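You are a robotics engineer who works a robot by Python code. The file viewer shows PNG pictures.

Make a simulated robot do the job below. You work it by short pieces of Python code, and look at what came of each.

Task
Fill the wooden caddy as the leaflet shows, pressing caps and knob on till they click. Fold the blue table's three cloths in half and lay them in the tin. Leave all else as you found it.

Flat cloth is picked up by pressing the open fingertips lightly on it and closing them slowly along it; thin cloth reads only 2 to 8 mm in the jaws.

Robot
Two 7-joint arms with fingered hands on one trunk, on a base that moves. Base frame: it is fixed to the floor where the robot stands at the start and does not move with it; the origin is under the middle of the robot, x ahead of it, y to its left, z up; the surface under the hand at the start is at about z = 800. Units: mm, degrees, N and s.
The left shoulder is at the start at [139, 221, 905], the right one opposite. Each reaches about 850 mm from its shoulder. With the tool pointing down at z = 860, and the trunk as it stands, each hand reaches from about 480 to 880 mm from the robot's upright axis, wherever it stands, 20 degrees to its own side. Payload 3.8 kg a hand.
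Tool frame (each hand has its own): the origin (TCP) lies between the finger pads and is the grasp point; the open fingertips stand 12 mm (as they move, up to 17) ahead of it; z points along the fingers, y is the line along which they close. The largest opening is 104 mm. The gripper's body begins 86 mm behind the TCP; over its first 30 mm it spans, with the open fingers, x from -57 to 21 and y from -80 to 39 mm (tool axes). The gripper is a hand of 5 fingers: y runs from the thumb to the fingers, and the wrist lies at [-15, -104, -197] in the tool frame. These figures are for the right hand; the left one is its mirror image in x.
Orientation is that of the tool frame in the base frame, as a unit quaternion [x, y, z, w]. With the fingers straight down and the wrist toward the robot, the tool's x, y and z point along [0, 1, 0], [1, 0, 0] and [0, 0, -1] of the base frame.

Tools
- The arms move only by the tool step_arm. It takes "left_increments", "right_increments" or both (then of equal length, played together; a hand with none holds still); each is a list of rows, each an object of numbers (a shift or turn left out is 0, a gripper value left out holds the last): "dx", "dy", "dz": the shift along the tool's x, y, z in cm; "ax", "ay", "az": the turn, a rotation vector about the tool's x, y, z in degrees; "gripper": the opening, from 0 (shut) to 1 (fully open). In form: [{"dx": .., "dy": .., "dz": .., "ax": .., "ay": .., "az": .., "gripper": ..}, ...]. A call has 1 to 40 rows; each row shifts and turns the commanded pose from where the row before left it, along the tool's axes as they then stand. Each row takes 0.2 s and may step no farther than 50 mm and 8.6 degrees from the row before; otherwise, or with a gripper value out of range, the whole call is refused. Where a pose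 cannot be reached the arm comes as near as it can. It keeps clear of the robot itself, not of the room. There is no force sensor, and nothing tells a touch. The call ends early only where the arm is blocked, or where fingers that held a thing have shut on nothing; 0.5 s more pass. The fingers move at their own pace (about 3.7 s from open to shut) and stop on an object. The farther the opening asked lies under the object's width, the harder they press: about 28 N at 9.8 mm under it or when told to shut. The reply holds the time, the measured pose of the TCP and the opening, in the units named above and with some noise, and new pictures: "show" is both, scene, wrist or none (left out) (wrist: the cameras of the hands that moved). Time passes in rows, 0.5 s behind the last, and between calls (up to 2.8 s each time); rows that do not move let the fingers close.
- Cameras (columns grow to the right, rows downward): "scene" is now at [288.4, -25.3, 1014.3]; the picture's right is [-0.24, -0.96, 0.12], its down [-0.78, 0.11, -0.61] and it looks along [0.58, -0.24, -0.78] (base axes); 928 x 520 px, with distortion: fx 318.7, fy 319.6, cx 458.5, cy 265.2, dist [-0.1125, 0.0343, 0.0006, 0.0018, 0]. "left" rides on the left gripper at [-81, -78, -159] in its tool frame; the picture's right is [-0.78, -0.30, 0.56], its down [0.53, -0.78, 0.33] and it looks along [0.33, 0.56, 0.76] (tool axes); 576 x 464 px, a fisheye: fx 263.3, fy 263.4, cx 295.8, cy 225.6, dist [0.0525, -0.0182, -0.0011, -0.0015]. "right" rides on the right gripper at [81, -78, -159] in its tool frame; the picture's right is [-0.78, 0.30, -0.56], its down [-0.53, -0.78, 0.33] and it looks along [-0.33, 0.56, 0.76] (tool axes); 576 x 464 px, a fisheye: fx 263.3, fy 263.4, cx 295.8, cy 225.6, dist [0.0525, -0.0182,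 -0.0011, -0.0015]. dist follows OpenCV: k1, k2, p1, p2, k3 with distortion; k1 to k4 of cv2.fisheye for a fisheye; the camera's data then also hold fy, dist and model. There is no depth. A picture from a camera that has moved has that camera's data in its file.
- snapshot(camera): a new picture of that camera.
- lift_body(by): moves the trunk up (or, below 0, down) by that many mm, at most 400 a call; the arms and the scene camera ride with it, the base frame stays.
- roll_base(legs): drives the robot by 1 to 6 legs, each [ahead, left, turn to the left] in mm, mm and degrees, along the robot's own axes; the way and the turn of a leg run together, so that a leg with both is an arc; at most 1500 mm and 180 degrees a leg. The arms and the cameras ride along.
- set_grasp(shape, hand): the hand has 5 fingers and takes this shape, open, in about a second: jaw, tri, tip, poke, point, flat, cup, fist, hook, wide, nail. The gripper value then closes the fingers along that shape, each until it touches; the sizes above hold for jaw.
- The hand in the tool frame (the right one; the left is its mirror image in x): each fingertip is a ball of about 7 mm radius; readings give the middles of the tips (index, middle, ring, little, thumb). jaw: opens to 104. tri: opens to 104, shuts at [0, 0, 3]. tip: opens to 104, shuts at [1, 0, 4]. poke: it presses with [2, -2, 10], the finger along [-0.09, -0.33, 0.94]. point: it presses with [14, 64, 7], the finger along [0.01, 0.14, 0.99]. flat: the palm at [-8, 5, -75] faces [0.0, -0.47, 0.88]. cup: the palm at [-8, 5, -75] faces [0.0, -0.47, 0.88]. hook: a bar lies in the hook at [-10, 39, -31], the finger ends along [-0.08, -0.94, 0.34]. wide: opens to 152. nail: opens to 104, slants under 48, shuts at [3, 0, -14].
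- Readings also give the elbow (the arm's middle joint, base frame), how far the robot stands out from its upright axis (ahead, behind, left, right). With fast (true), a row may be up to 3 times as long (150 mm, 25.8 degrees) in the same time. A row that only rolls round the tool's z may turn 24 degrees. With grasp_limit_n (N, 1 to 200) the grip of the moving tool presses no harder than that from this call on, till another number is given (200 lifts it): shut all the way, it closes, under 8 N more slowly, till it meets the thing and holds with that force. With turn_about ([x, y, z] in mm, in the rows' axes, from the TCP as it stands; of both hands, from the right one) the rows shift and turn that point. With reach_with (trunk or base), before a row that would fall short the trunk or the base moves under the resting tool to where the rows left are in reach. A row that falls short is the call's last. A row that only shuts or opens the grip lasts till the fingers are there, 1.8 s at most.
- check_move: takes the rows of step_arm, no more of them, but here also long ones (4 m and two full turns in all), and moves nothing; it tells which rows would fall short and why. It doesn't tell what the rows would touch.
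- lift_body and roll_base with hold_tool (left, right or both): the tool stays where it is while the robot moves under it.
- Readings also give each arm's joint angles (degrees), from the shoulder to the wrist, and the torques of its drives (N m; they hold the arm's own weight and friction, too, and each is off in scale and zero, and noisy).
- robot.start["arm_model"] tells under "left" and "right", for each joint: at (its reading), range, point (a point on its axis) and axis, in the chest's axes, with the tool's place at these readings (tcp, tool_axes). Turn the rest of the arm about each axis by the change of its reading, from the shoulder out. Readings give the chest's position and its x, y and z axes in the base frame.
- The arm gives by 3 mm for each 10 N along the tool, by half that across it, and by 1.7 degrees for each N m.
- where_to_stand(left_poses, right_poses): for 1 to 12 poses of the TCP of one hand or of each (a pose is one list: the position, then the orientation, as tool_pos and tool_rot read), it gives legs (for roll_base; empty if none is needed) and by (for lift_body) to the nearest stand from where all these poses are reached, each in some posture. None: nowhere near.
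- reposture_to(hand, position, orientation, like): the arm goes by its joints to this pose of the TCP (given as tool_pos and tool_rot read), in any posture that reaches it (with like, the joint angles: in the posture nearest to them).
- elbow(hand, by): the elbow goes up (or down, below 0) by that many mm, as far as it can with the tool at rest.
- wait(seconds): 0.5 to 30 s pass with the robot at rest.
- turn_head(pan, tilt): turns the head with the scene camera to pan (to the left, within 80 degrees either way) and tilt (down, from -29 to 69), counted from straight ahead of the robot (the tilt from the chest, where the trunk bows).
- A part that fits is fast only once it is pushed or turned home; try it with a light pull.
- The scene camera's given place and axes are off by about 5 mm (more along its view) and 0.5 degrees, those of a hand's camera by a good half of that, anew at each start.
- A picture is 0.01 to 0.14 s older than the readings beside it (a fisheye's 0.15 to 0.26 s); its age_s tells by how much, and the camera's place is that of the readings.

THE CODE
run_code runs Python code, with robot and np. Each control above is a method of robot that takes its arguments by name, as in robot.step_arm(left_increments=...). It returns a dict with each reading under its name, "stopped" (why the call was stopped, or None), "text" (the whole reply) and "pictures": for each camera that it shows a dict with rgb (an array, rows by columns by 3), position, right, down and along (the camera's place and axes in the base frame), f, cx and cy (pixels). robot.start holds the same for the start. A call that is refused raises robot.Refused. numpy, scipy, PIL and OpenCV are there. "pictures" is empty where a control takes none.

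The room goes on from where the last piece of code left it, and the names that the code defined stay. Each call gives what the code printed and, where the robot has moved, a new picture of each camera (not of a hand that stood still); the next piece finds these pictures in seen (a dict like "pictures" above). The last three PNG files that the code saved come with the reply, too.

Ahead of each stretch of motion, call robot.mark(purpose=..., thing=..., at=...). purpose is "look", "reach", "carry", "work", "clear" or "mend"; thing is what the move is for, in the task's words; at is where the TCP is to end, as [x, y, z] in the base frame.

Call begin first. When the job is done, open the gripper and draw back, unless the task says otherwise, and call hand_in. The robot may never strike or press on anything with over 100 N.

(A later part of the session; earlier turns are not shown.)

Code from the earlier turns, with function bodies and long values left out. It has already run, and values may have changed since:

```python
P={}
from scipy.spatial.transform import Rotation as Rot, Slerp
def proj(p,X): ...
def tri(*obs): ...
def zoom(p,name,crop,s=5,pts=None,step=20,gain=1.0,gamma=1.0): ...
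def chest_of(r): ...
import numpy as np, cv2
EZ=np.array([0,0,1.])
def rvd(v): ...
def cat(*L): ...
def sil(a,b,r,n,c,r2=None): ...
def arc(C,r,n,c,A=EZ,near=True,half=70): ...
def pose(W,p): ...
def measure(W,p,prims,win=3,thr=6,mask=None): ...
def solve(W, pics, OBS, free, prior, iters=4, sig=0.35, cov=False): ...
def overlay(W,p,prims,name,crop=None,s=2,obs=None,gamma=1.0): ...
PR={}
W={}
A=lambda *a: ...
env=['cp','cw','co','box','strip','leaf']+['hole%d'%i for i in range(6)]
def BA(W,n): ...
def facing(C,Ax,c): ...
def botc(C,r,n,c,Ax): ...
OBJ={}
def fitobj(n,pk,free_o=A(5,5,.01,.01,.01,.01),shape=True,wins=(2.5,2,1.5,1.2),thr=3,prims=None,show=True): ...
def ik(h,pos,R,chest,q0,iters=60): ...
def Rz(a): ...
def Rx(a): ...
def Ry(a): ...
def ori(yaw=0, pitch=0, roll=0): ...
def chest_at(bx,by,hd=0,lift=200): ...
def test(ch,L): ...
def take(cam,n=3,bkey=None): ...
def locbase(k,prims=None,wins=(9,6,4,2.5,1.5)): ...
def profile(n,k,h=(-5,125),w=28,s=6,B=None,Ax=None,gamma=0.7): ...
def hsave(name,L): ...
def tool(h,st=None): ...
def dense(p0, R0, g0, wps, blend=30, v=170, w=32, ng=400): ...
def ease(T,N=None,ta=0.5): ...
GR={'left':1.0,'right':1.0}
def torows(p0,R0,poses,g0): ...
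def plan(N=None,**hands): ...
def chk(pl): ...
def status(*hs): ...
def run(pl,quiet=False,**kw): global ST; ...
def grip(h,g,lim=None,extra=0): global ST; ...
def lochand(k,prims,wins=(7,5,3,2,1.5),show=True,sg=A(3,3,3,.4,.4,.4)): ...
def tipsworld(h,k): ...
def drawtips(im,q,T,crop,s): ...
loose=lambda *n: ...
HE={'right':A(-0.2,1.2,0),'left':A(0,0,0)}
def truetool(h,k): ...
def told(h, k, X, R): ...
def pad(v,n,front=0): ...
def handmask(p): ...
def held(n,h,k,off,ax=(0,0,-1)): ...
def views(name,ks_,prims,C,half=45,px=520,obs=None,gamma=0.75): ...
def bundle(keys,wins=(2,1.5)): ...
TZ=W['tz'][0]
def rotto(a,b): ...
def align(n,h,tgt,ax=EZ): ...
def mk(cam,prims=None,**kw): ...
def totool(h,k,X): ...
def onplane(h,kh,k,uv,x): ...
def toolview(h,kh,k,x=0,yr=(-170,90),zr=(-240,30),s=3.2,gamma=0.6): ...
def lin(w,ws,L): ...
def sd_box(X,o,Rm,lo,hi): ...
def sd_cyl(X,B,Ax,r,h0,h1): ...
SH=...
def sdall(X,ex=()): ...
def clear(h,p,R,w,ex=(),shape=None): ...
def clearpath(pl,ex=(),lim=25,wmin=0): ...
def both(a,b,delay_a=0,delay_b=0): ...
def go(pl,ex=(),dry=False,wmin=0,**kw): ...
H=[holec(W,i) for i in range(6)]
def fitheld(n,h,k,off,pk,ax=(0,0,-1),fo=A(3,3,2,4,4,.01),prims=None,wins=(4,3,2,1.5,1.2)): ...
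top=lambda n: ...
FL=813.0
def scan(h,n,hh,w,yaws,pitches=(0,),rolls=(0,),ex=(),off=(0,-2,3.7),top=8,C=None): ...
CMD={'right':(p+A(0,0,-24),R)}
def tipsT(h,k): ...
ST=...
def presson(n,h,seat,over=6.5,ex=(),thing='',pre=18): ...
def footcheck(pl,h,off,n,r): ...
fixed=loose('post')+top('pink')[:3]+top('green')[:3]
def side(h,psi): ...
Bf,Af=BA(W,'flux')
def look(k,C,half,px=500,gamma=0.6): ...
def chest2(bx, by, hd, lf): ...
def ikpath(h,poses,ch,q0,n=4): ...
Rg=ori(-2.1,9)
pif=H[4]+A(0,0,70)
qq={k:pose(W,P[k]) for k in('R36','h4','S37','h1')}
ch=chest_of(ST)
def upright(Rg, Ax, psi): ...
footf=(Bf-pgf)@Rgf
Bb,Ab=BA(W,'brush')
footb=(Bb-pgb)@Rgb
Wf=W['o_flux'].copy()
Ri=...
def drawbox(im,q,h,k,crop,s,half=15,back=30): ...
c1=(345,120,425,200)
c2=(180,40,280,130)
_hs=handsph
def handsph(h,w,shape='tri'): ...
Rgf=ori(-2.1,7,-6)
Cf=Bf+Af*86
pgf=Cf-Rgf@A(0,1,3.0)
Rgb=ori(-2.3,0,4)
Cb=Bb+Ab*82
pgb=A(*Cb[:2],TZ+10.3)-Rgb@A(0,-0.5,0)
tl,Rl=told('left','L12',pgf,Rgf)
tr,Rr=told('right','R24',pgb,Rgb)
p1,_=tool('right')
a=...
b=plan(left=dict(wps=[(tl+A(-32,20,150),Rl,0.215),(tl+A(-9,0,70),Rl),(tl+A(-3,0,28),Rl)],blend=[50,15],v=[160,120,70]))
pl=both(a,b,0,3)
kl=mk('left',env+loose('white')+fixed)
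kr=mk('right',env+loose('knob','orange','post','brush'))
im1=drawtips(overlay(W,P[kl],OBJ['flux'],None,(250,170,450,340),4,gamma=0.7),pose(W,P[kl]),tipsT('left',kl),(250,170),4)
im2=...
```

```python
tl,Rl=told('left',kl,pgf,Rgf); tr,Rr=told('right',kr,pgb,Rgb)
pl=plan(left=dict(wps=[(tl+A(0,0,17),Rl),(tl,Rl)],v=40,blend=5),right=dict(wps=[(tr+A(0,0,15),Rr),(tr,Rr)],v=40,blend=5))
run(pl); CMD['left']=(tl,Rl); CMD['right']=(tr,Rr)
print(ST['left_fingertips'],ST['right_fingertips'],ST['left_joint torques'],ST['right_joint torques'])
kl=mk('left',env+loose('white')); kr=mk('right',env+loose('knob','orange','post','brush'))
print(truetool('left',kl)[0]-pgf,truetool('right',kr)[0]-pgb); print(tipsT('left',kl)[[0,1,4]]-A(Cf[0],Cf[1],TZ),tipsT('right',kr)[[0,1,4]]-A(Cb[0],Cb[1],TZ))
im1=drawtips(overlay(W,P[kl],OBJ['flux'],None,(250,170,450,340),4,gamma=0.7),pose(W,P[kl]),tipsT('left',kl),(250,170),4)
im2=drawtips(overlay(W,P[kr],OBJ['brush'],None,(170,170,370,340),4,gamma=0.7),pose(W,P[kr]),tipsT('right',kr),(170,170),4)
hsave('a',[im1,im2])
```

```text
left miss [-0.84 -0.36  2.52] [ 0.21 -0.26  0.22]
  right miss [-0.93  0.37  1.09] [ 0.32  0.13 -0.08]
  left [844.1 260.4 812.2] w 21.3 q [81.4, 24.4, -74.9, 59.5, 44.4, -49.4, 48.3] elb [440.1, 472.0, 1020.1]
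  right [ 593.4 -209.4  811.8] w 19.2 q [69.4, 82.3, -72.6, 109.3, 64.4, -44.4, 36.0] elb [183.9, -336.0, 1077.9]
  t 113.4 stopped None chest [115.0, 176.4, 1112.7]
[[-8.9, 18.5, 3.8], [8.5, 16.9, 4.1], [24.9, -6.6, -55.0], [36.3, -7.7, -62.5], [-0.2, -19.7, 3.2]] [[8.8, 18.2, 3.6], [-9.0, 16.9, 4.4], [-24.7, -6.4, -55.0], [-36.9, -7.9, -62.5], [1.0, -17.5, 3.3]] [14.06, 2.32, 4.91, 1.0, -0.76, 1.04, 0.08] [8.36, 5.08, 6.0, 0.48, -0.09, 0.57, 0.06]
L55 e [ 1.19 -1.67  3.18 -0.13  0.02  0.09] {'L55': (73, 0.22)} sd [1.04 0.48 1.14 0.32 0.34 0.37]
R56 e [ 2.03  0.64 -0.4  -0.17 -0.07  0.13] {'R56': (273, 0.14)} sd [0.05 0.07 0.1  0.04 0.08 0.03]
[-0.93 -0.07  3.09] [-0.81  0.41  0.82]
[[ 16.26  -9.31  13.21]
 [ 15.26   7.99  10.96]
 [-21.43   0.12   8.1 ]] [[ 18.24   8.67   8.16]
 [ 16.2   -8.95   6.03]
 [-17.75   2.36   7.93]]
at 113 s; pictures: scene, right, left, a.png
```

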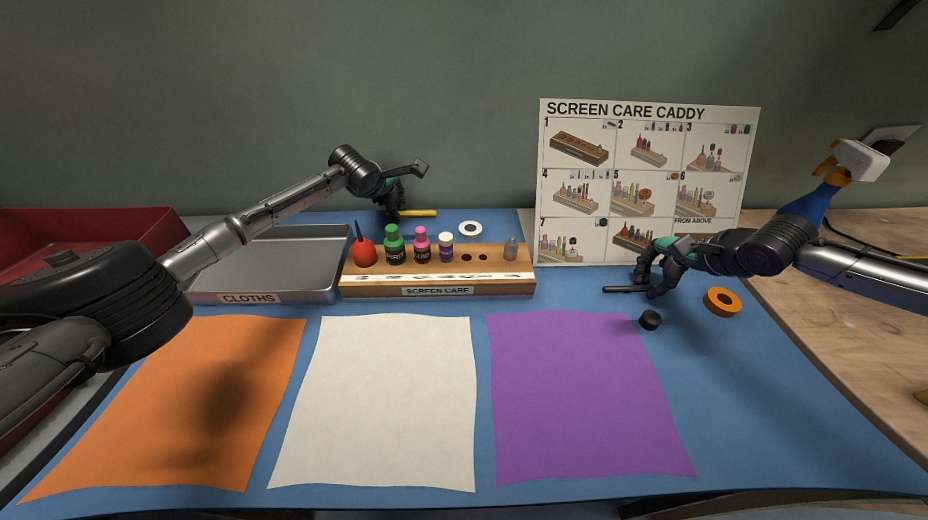

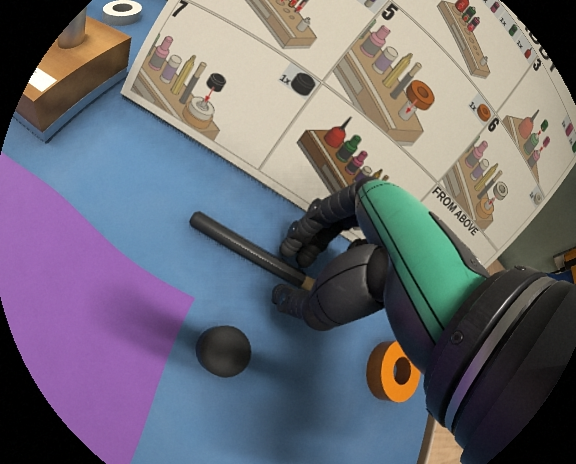

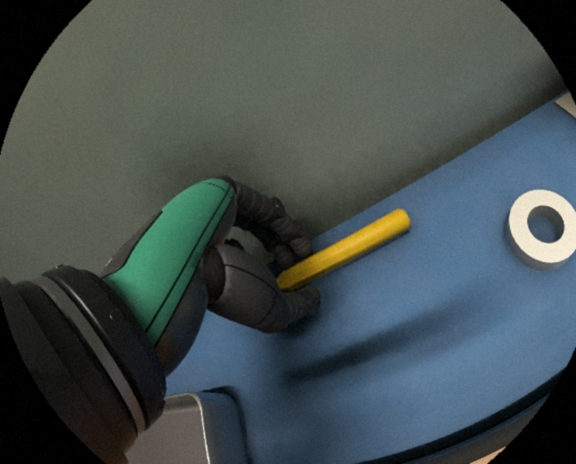

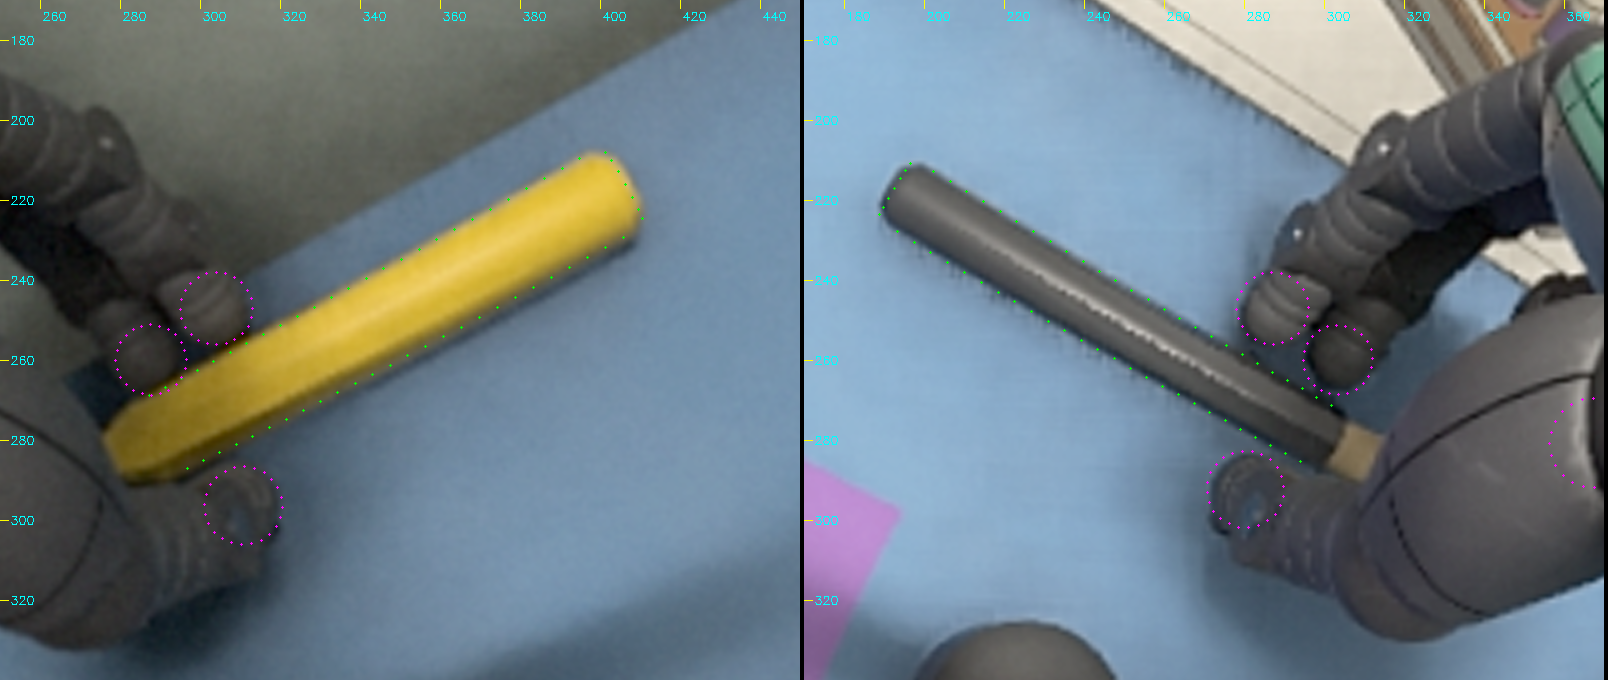

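```python
pc,Rc=CMD['left']; piv=pc+Rc@A(0,-19.7,8)
Rn=rvd(-W[P[kl]['ekey']][3:])@ori(-2.1,2,-4.5); dR=Rn@Rc.T; pn=piv+dR@(pc-piv)+A(-1.5,0,0.5)
run(plan(left=dict(wps=[(pn,Rn)],v=20,w=12,start=(pc,Rc)))); CMD['left']=(pn,Rn)
ST=robot.step_arm(left_increments=[{'gripper':0},{'dz':0},{'dz':0}],right_increments=[{'gripper':0},{'dz':0},{'dz':0}],grasp_limit_n=10); GR['left']=GR['right']=0
status(); print(ST['left_fingertips'],ST['right_fingertips'])
kl=mk('left',env+loose('white')); kr=mk('right',env+loose('knob','orange','post'))
print(tipsT('left',kl)[[0,1,4]]-A(Cf[0],Cf[1],TZ),tipsT('right',kr)[[0,1,4]]-A(Cb[0],Cb[1],TZ))
im1=drawtips(overlay(W,P[kl],OBJ['flux'],None,(250,170,450,340),4,gamma=0.7),pose(W,P[kl]),tipsT('left',kl),(250,170),4)
im2=drawtips(overlay(W,P[kr],OBJ['brush'],None,(170,170,370,340),4,gamma=0.7),pose(W,P[kr]),tipsT('right',kr),(170,170),4)
hsave('a',[im1,im2])
```

```text
left miss [-2.26 -0.1   3.26] [-0.16 -1.29  0.3 ]
  left [842.  260.2 811.8] w 22.0 q [82.8, 21.7, -74.5, 54.6, 49.1, -52.3, 42.8] elb [445.0, 458.0, 1025.0]
  t 114.5 stopped None chest [113.6, 176.5, 1112.5]
  left [844.4 260.5 809.8] w 11.5 q [83.3, 20.5, -74.0, 52.0, 51.3, -52.7, 40.0] elb [447.0, 452.2, 1027.0]
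  right [ 594.6 -209.7  811.6] w 5.6 q [69.5, 82.2, -72.5, 109.2, 64.5, -44.4, 35.9] elb [183.9, -336.0, 1077.9]
  t 116.4 stopped None chest [115.9, 176.6, 1112.5]
[[-9.4, 10.5, 4.2], [9.2, 11.3, 4.5], [25.5, -7.6, -63.7], [36.2, -6.7, -68.9], [0.1, -15.6, 2.9]] [[9.6, 9.1, 3.2], [-8.3, 11.3, 4.3], [-25.3, -6.8, -64.3], [-35.4, -6.8, -68.6], [0.3, -12.2, 3.1]]
L57 e [ 1.63 -1.56  3.25 -0.13 -0.01  0.11] {'L57': (72, 0.24)} sd [1.04 0.48 1.15 0.32 0.36 0.37]
R58 e [ 2.09  0.63 -0.1  -0.19 -0.09  0.14] {'R58': (220, 0.15)} sd [0.05 0.07 0.1  0.04 0.08 0.02]
[[  8.47  -9.54   8.25]
 [  9.98   8.93   6.45]
 [-17.28   0.94   7.87]] [[ 10.43   9.5    8.71]
 [ 11.89  -8.35   6.3 ]
 [-11.23   1.1    8.19]]
at 116 s; pictures: scene, right, left, a.png
```

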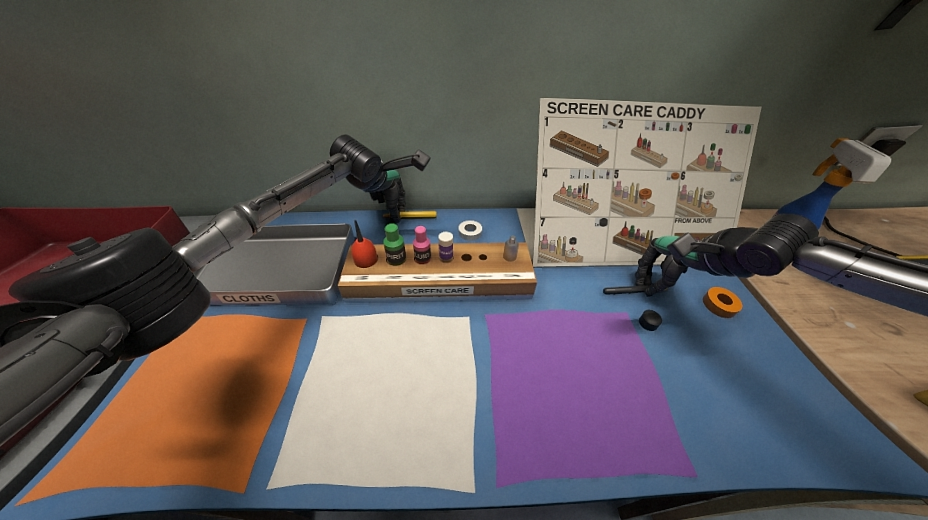

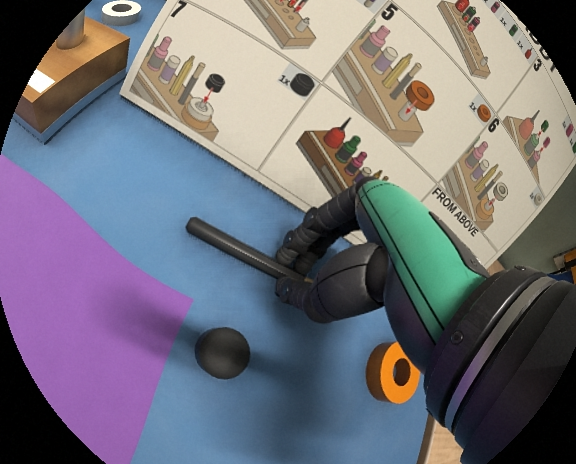

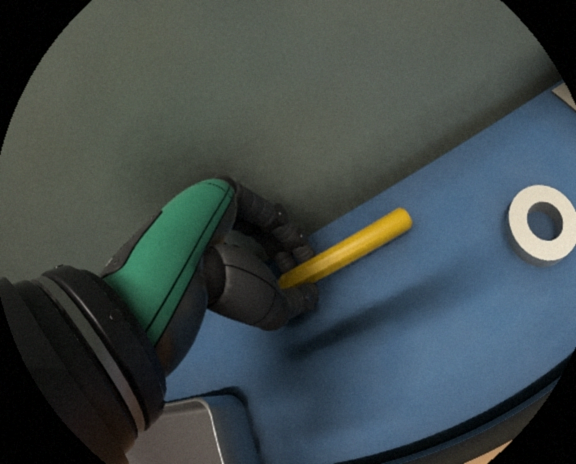

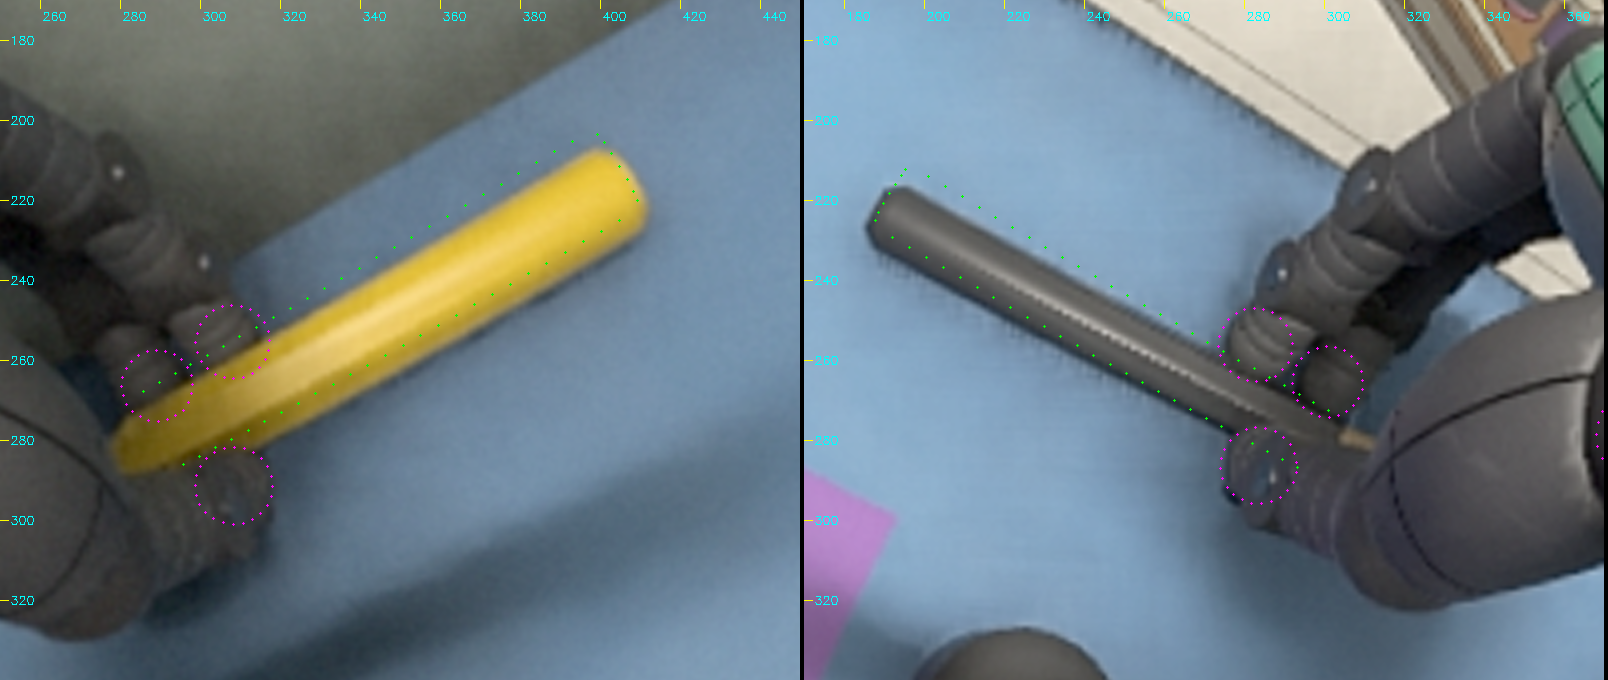

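```python
W['o_flux'][0]-=3; W['o_brush'][0]-=2
PR['flux_sil']=(PR['flux_sil'][0],PR['flux_sil'][1],A(0.15,0,-1))
fitobj('flux',[kl],A(4,2,.1,4,.01,.1),False,wins=(4,3,2,1.5)); fitobj('brush',[kr],A(4,2,.1,4,.01,.1),False,wins=(4,3,2,1.5))
INH={}
def inhand(n,h,k):
    p,R=truetool(h,k); B,Ax=BA(W,n); INH[n]=((B-p)@R,Ax@R); print(n,'in hand',INH[n][0],INH[n][1]*100)
inhand('flux','left',kl); inhand('brush','right',kr)
def loadcheck(pl,h,n,L,r,ex=()):
    m={}; b,a=INH[n]
    for i,(p,R,g) in enumerate(pl[h][1]):
        D=sdall(np.array([p+R@(b+a*t) for t in np.linspace(0,L,10)]),(n,)+tuple(ex))
        for k,v in D.items():
            if k not in m or v.min()-r<m[k][0]: m[k]=(round(v.min()-r),i)
    print('  load',{k:v for k,v in m.items() if v[0]<30})
robot.mark(purpose="carry", thing="flux pen", at=[660,118,908])
p0,R0=tool('left'); p1,R1=tool('right')
Ri=upright(R0,R0@INH['flux'][1],15); pi_=H[4]+A(0,0,14)-Ri@INH['flux'][0]-Ri@HE['left']-A(0,-0.5,0.5)
Rm=Slerp([0,1],Rot.from_matrix([R0,Ri]))(0.3).as_matrix()
a=plan(left=dict(wps=[(p0+A(-3,0,30),None),(A(800,245,985),None),(A(735,185,1040),Rm),(pi_+A(0,0,65),Ri),(pi_,Ri)],blend=[15,50,50,25],v=[45,140,150,150,70],w=30))
b=plan(right=dict(wps=[(p1+A(0,0,30),None),(p1+A(-15,20,110),None),((575,-85,955),Rz(32)@R1)],blend=[15,45],v=[40,120,130]))
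pl=both(a,b); loadcheck(pl,'left','flux',121,8); loadcheck(pl,'right','brush',126,6)
go(pl,ex=('flux','brush'),wmin=12,dry=True)
for o in ikpath('left',[x[:2] for x in pl['left'][1][::3]],chest_of(ST),ST['left_joint angles'],1): print(o[0].round(),round(o[1]),o[3][3].round())
```

```text
flux [841.44 170.09 807.06   5.52 100.     0.  ] [  8. 100.] {'L57': (54, 0.42)} [0.2  0.19 0.1  0.34 0.01 0.1 ]
brush [ 597.86 -127.33  805.06    0.12  -99.82   -0.21] [ 6.25 95.  ] {'R58': (53, 0.12)} [0.14 0.16 0.1  0.3  0.01 0.1 ]
flux in hand [-86.62  -2.08  10.58] [99.65  2.03 -8.14]
brush in hand [82.2  -4.97 11.47] [-99.66   4.25  -7.1 ]
  load {'table': (1, 0), 'caddy': (7, 33), 'swabs': (16, 33)}
  load {'table': (2, 0)}
  left 34 rows; near: {'table': (1.4, 'middle', 0), 'wall': (6.5, 'middle', 0)}
  right 34 rows; near: {'table': (2.5, 'middle', 0), 'knob': (24.6, 'thumb', 0)}
  hand-hand (118, 29)
[ 83.  20. -73.  52.  50. -53.  40.] 0 [ 446.  452. 1025.]
[ 84.  22. -71.  55.  50. -56.  40.] 0 [ 446.  459. 1032.]
[ 88.  25. -69.  65.  51. -66.  43.] 0 [ 446.  477. 1055.]
[ 95.  27. -68.  73.  54. -75.  46.] 0 [ 448.  485. 1086.]
[100.  28. -74.  86.  48. -78.  45.] 0 [ 447.  489. 1107.]
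[103.  27. -80.  97.  40. -81.  43.] 0 [ 448.  485. 1122.]
[104.  27. -86. 105.  30. -81.  38.] 0 [ 448.  485. 1125.]
[104.  27. -91. 112.  19. -80.  31.] 0 [ 448.  485. 1119.]
[101.  28. -95. 117.   7. -79.  22.] 0 [ 448.  487. 1105.]
[ 97.  30. -98. 121.  -6. -74.  11.] 0 [ 444.  496. 1083.]
[ 88.  29. -97. 119. -15. -73.   9.] 0 [ 438.  495. 1041.]
[ 80.  29. -94. 117. -20. -71.   7.] 0 [ 427.  496. 1009.]
at 116 s; pictures: scene
```

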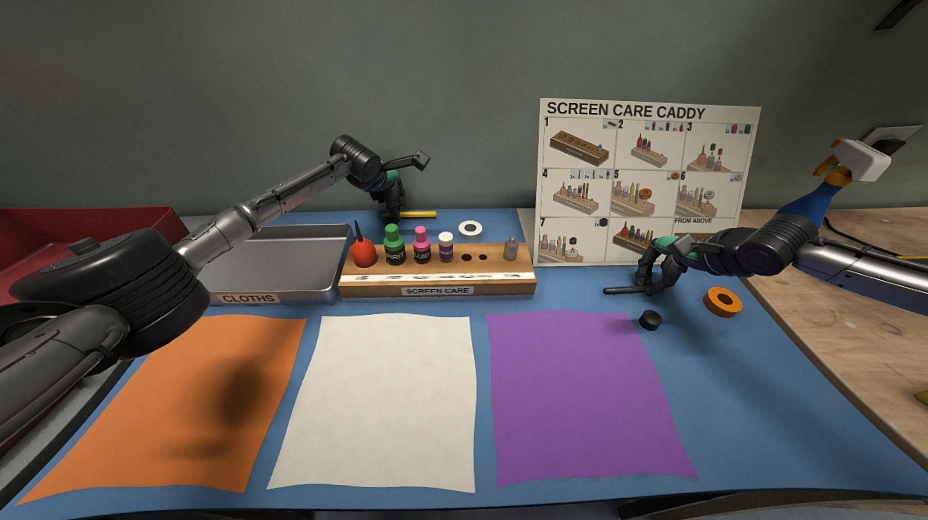

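```python
run(pl); print(ST['left_fingertips'],ST['right_fingertips'])
fixed=loose('post')+top('pink')[:3]+top('green')[:3]+['swabs_top']
kl=mk('left',env+fixed); kr=mk('right',env+loose('white','knob')+fixed); ks=mk('scene')
PR['flux_sil']=(PR['flux_sil'][0],PR['flux_sil'][1],None)
held('flux','left',kl,*INH['flux']); print(W['o_flux'])
views('a',[kl,kr,ks],OBJ['flux']+['hole4'],H[4]+A(0,0,65),72,520,None)
```

```text
left miss [ 0.77 -0.59 -1.52] [ 0.21  0.17 -0.01]
  right miss [-0.6 -0.3 -0.1] [-0.04  0.02 -0.47]
  left [654.5 116.7 946.1] w 10.8 q [104.5, 23.3, -116.2, 117.0, -11.1, -76.4, 27.0] elb [453.9, 467.0, 1111.0]
  right [574.4 -85.3 954.9] w 5.6 q [86.1, 75.7, -66.1, 116.4, 90.0, -63.2, 8.9] elb [221.0, -328.9, 1093.1]
  t 124.4 stopped None chest [116.1, 176.6, 1113.4]
[[-9.4, 10.5, 4.2], [9.5, 10.9, 2.5], [25.0, -3.8, -65.8], [36.8, -6.4, -69.4], [0.1, -15.6, 2.9]] [[9.9, 9.3, 5.0], [-8.6, 11.4, 3.7], [-25.0, -4.6, -66.4], [-37.3, -6.7, -71.4], [0.7, -10.5, 3.6]]
L59 e [-1.75 -0.94 -1.46 -0.55  0.44 -0.41] {'L59': (463, 0.21)} sd [0.13 0.1  0.04 0.02 0.05 0.04]
R60 e [ 2.32 -1.13 -0.61 -0.34 -0.18 -0.03] {'R60': (596, 0.14)} sd [0.14 0.14 0.15 0.04 0.05 0.02]
S61 e [-0.03  0.2   0.09  0.    0.   -0.01] {'S61': (638, 0.12)} sd [0.24 0.21 0.21 0.02 0.03 0.01]
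[657.63 116.65 855.61   1.06   0.59  99.99]
at 124 s; pictures: scene, right, left, a.png
```

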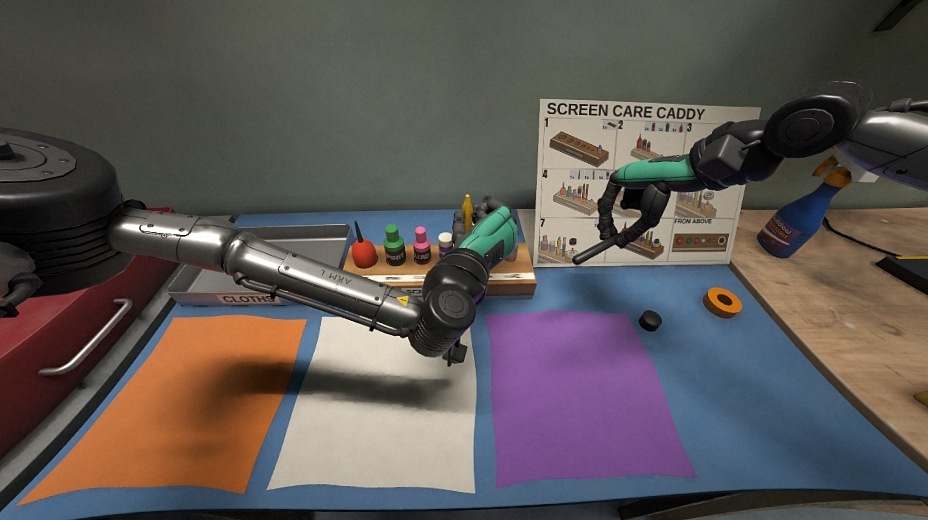

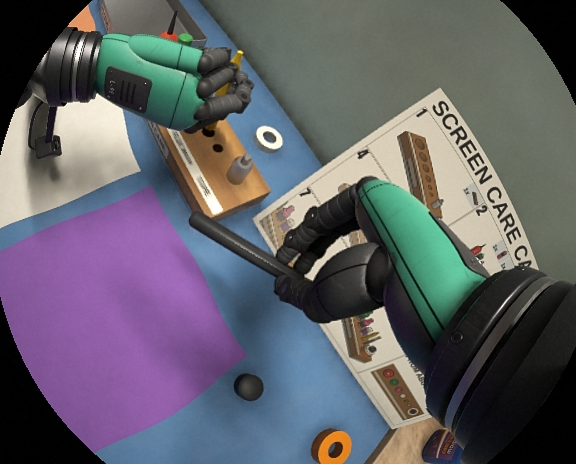

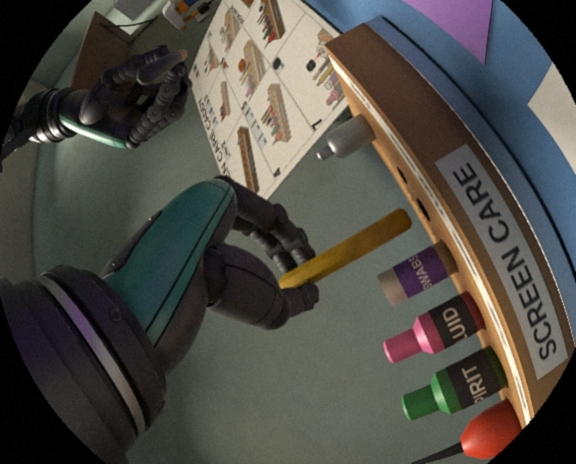

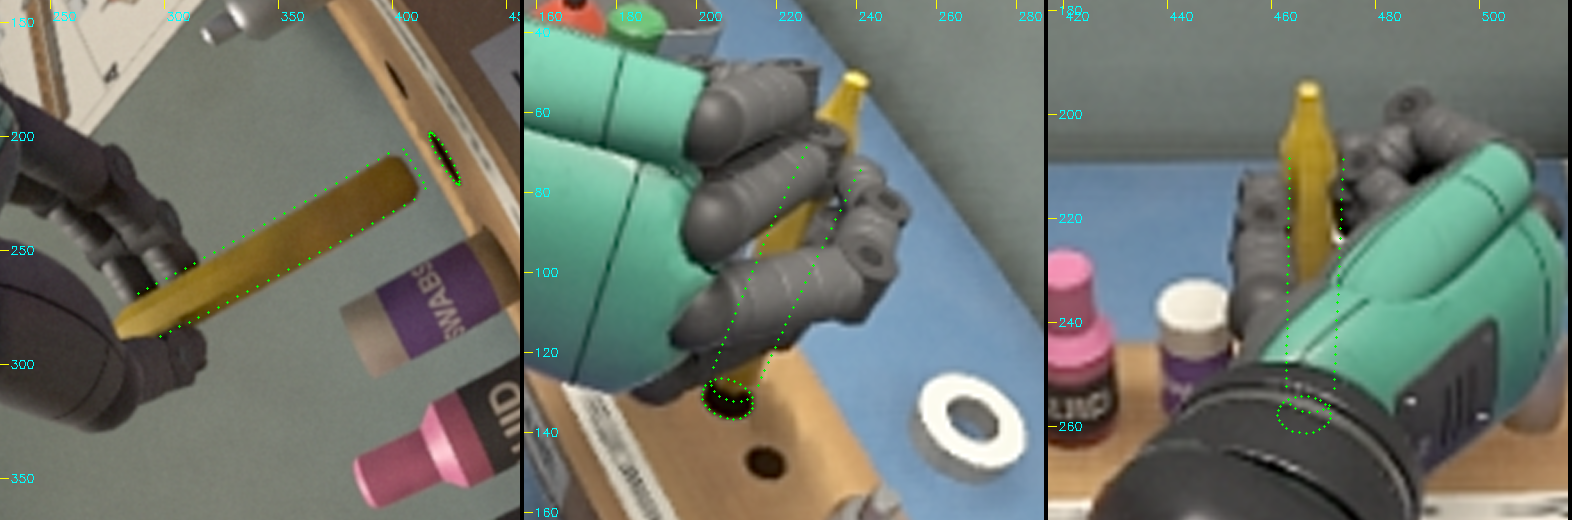

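```python
def regp(n,suf,f,col=None):
    PR[n+'_'+suf]=((lambda W,c: f(*BA(W,n),c)),['o_'+n],col); return n+'_'+suf
regp('flux','low',lambda B,X,c:sil(B+3*X,B+16*X,7.8,8,c))
regp('flux','mid',lambda B,X,c:sil(B+18*X,B+72*X,7.8,16,c))
regp('flux','foot',lambda B,X,c:arc(B+0.8*X,7.0,10,c,X,not facing(B,-X,c),60)[:2]+(np.tile(X,(10,1)),np.ones(10,bool)))
regp('flux','tip',lambda B,X,c:cat(sil(B+110*X,B+118*X,4.1,5,c,2.9),arc(B+120*X,2.5,5,c,X,False,50)))
def fitmulti(n,spec,fo=A(3,3,3,4,4,.01),wins=(4,3,2,1.5,1.2),thr=3):
    pp={k:dict(P[k],mask=None) for k in spec}; o0=W['o_'+n].copy()
    for win in wins:
        ob={k:measure(W,p,[n+'_'+s for s in spec[k].split()],win,thr) for k,p in pp.items()}
        st,cv=solve(W,pp,ob,['o_'+n],{'o_'+n:(o0,fo)},3,max(.25,win/5),True)
    print(n,W['o_'+n],st,cv['o_'+n]); return ob
X,er=tri((pose(W,P[kr]),(239.6,51.8)),(pose(W,P[ks]),(467.1,195.4))); print('tip',X,er)
B=W['o_flux'][:3]+A(0,0,2.5); W['o_flux']=np.r_[B,100*(X-B)/np.linalg.norm(X-B)]
ob=fitmulti('flux',{kl:'low mid foot',kr:'low foot tip',ks:'tip'}); print(W['o_flux'][:3]-H[4]); inhand('flux','left',kl)
pf=['flux_low','flux_mid','flux_foot','flux_tip','hole4']
views('a',[kl,kr],pf,H[4]+A(0,0,15),24,760,ob,0.6); views('b',[kr,ks],pf,H[4]+A(0,0,122),20,500,ob)
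```

```text
tip [656.   120.35 976.8 ] [[0.1, -0.1], [0.0, 0.1]]
flux [657.26 117.17 857.09  -0.96   2.74  99.94] {'L59': (58, 0.12), 'R60': (37, 0.2), 'S61': (15, 0.24)} [0.22 0.08 0.13 0.28 0.16 0.01]
[-2.28 -1.08 11.94]
flux in hand [-85.15  -2.64  10.22] [99.54 -0.56 -9.55]
at 124 s; pictures: a.png, b.png
```

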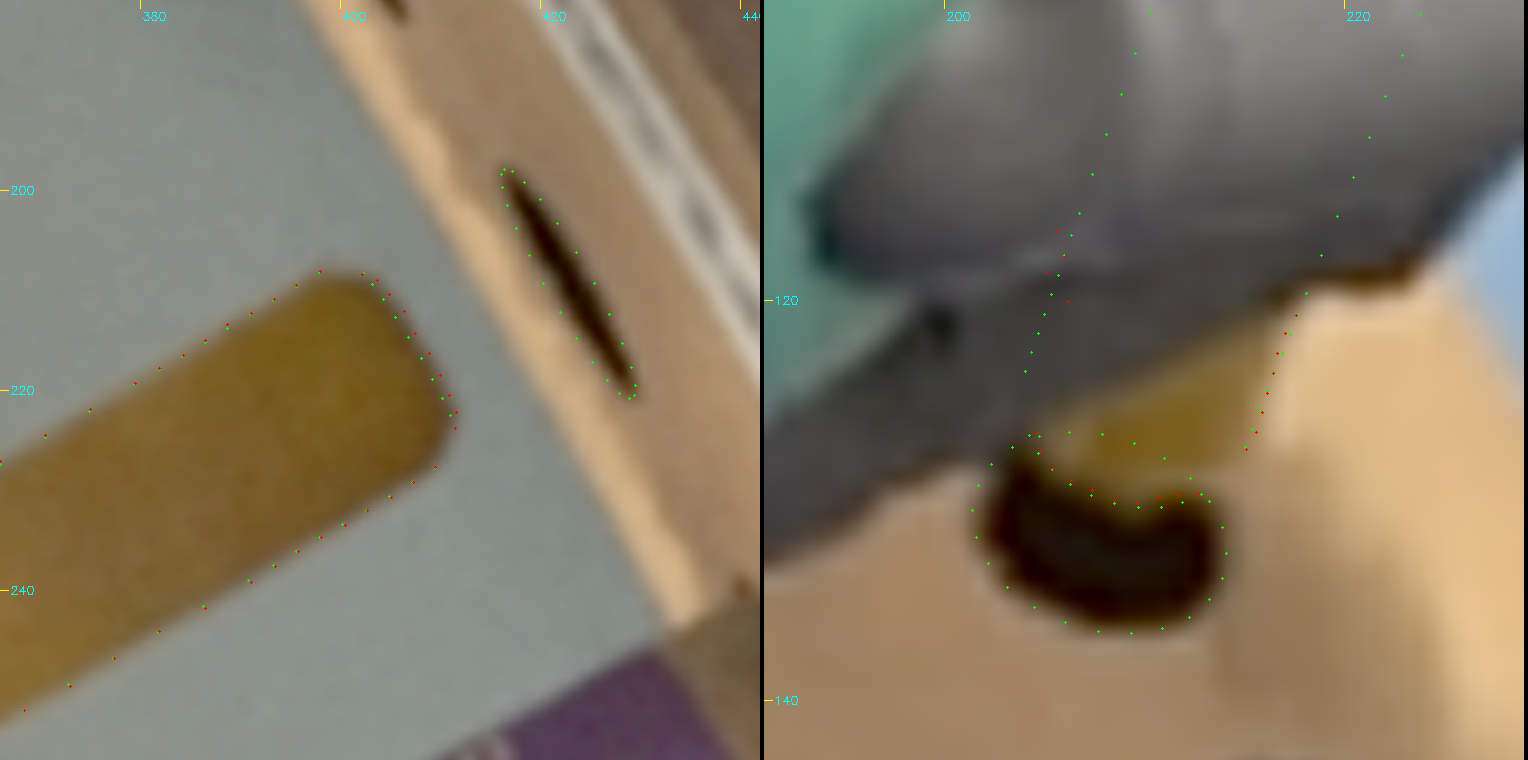

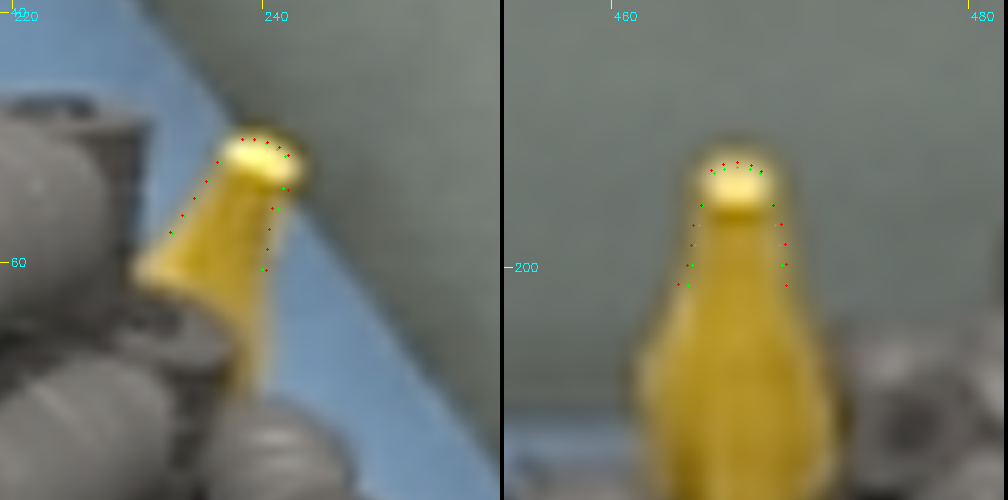

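```python
p,R=align('flux','left',H[4]+A(0,0,4))
go(plan(left=dict(wps=[(p,R),(p+A(0,0,-12),R)],blend=1.5,v=[12,20])),ex=('flux',),wmin=11)
kl=mk('left',env+fixed); kr=mk('right',env+loose('white','knob')+fixed); ks=mk('scene')
held('flux','left',kl,*INH['flux']); print(W['o_flux'])
ob=fitmulti('flux',{kl:'mid',kr:'tip',ks:'tip'}); print(W['o_flux'][:3]-H[4])
views('a',[kl,kr],pf,H[4]+A(0,0,50),70,700,ob,0.6)
```

```text
left 10 rows; near: {}
  hand-hand (116, 4)
  left miss [-0.33 -0.14 -0.53] [-0.06 -0.19  0.01]
  left [657.3 115.2 925.6] w 11.5 q [102.4, 22.1, -117.3, 114.7, -12.4, -75.9, 26.9] elb [455.0, 462.0, 1099.9]
  t 126.6 stopped None chest [116.2, 176.6, 1113.4]
L62 e [-1.91 -0.6  -0.11 -0.58  0.52 -0.4 ] {'L62': (462, 0.27)} sd [0.13 0.1  0.03 0.02 0.05 0.04]
R63 e [ 1.77 -1.3  -0.16 -0.28 -0.17 -0.  ] {'R63': (630, 0.14)} sd [0.14 0.12 0.15 0.03 0.05 0.02]
S64 e [-0.05  0.23  0.11  0.   -0.   -0.01] {'S64': (653, 0.11)} sd [0.24 0.21 0.21 0.02 0.03 0.01]
[659.24 118.26 837.97  -0.21   0.16 100.  ]
flux [657.01 119.53 838.58   1.69  -1.26 100.  ] {'L62': (32, 0.1), 'R63': (15, 0.14), 'S64': (15, 0.17)} [1.56 0.29 0.29 1.4  0.32 0.01]
[-2.53  1.28 -6.57]
at 127 s; pictures: scene, left, a.png
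```

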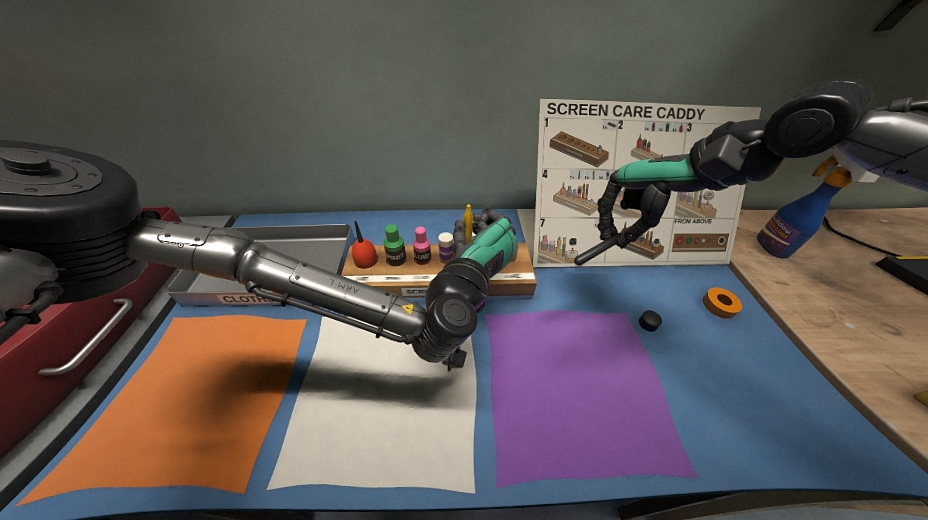

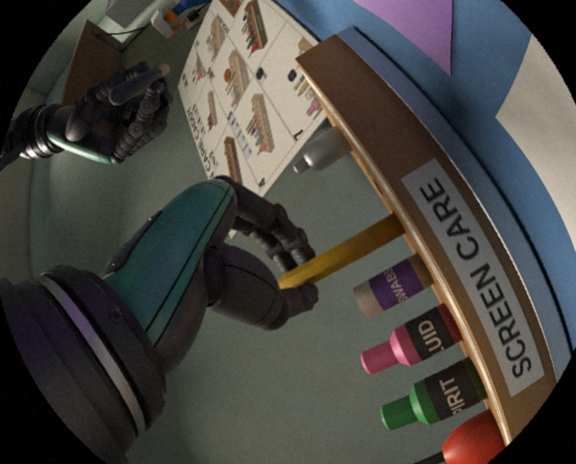

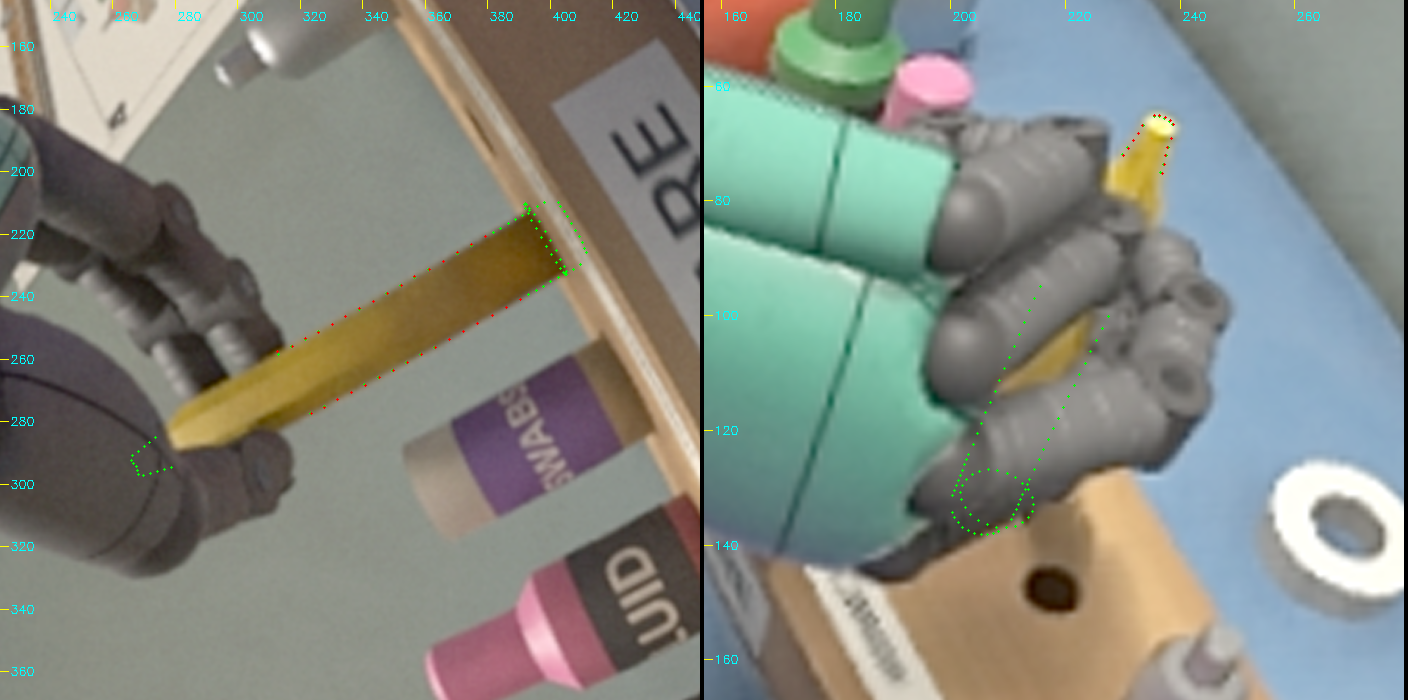

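```python
regp('brush','low',lambda B,X,c:sil(B+3*X,B+16*X,6.0,8,c))
regp('brush','mid',lambda B,X,c:sil(B+18*X,B+68*X,6.0,16,c))
regp('brush','foot',lambda B,X,c:arc(B+0.6*X,5.2,10,c,X,not facing(B,-X,c),60)[:2]+(np.tile(X,(10,1)),np.ones(10,bool)))
regp('brush','tip',lambda B,X,c:cat(sil(B+104*X,B+122*X,5.1,8,c,5.8),arc(B+125*X,5.5,7,c,X,False,60)))
held('brush','right',kr,*INH['brush']); print(W['o_brush'])
obb=fitmulti('brush',{kr:'low mid foot',ks:'low mid foot',kl:'low mid'},fo=A(3,3,3,4,4,4)); inhand('brush','right',kr)
pb=['brush_low','brush_mid','brush_foot','brush_tip']; Bb,Ab=BA(W,'brush')
views('b',[kr,ks,kl],pb,Bb+Ab*60,65,520,obb,0.6)
p0,R0=tool('left')
go(plan(left=dict(wps=[(p0+A(0.3,0.2,-16),None)],v=25)),ex=('flux',),wmin=11)
robot.mark(purpose="clear", thing="flux pen", at=[610,105,930])
grip('left',0.185,extra=1)
kl=mk('left',env+fixed); kr=mk('right',env+loose('white','knob')+fixed); ks=mk('scene')
W['o_flux']=np.r_[H[4][:2],FL,0,0,100.]
ob=fitmulti('flux',{kl:'mid',kr:'tip',ks:'tip'},fo=A(1,1,5,3,3,.01))
views('a',[kl,kr,ks],pf,H[4]+A(0,0,50),70,520,ob,0.6)
```

```text
[534.59 -16.24 948.07  52.19 -85.3    0.08]
brush [536.18 -13.62 949.64  50.25 -86.39  -1.82] {'R63': (56, 0.43), 'S64': (58, 0.24), 'L62': (44, 0.28)} [0.19 0.11 0.37 2.1  3.48 1.58]
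brush in hand [83.83 -2.31  9.99] [-99.84   2.04  -5.2 ]
  left 6 rows; near: {'swabs': (11.7, 'thumb', 5), 'table': (23.2, 'cam', 5)}
  hand-hand (117, 0)
  left miss [0.  0.4 0.6] [-0.  0. -0.]
  left [657.6 115.8 910.2] w 10.8 q [101.5, 21.2, -119.0, 113.3, -14.1, -76.1, 28.6] elb [456.0, 458.0, 1094.1]
  t 128.1 stopped None chest [116.3, 176.4, 1112.6]
  left width 17.5 [[-9.0, 16.9, 4.5], [8.7, 16.1, 3.3], [25.7, -7.9, -57.1], [37.4, -7.9, -61.8], [0.8, -17.6, 2.8]] None
L65 e [-2.03 -0.69 -1.44 -0.67  0.76 -0.36] {'L65': (414, 0.29)} sd [0.15 0.11 0.03 0.02 0.05 0.04]
R66 e [ 1.81 -1.33 -0.24 -0.29 -0.16 -0.  ] {'R66': (687, 0.15)} sd [0.14 0.12 0.15 0.03 0.05 0.02]
S67 e [-0.01  0.14  0.11  0.01  0.   -0.01] {'S67': (670, 0.12)} sd [0.24 0.21 0.21 0.02 0.03 0.01]
flux [659.19 119.   808.72   0.94  -1.04 100.  ] {'L65': (22, 0.27), 'R66': (13, 0.13), 'S67': (15, 0.28)} [0.91 0.29 0.38 0.86 0.41 0.01]
at 130 s; pictures: scene, left, b.png, a.png
```

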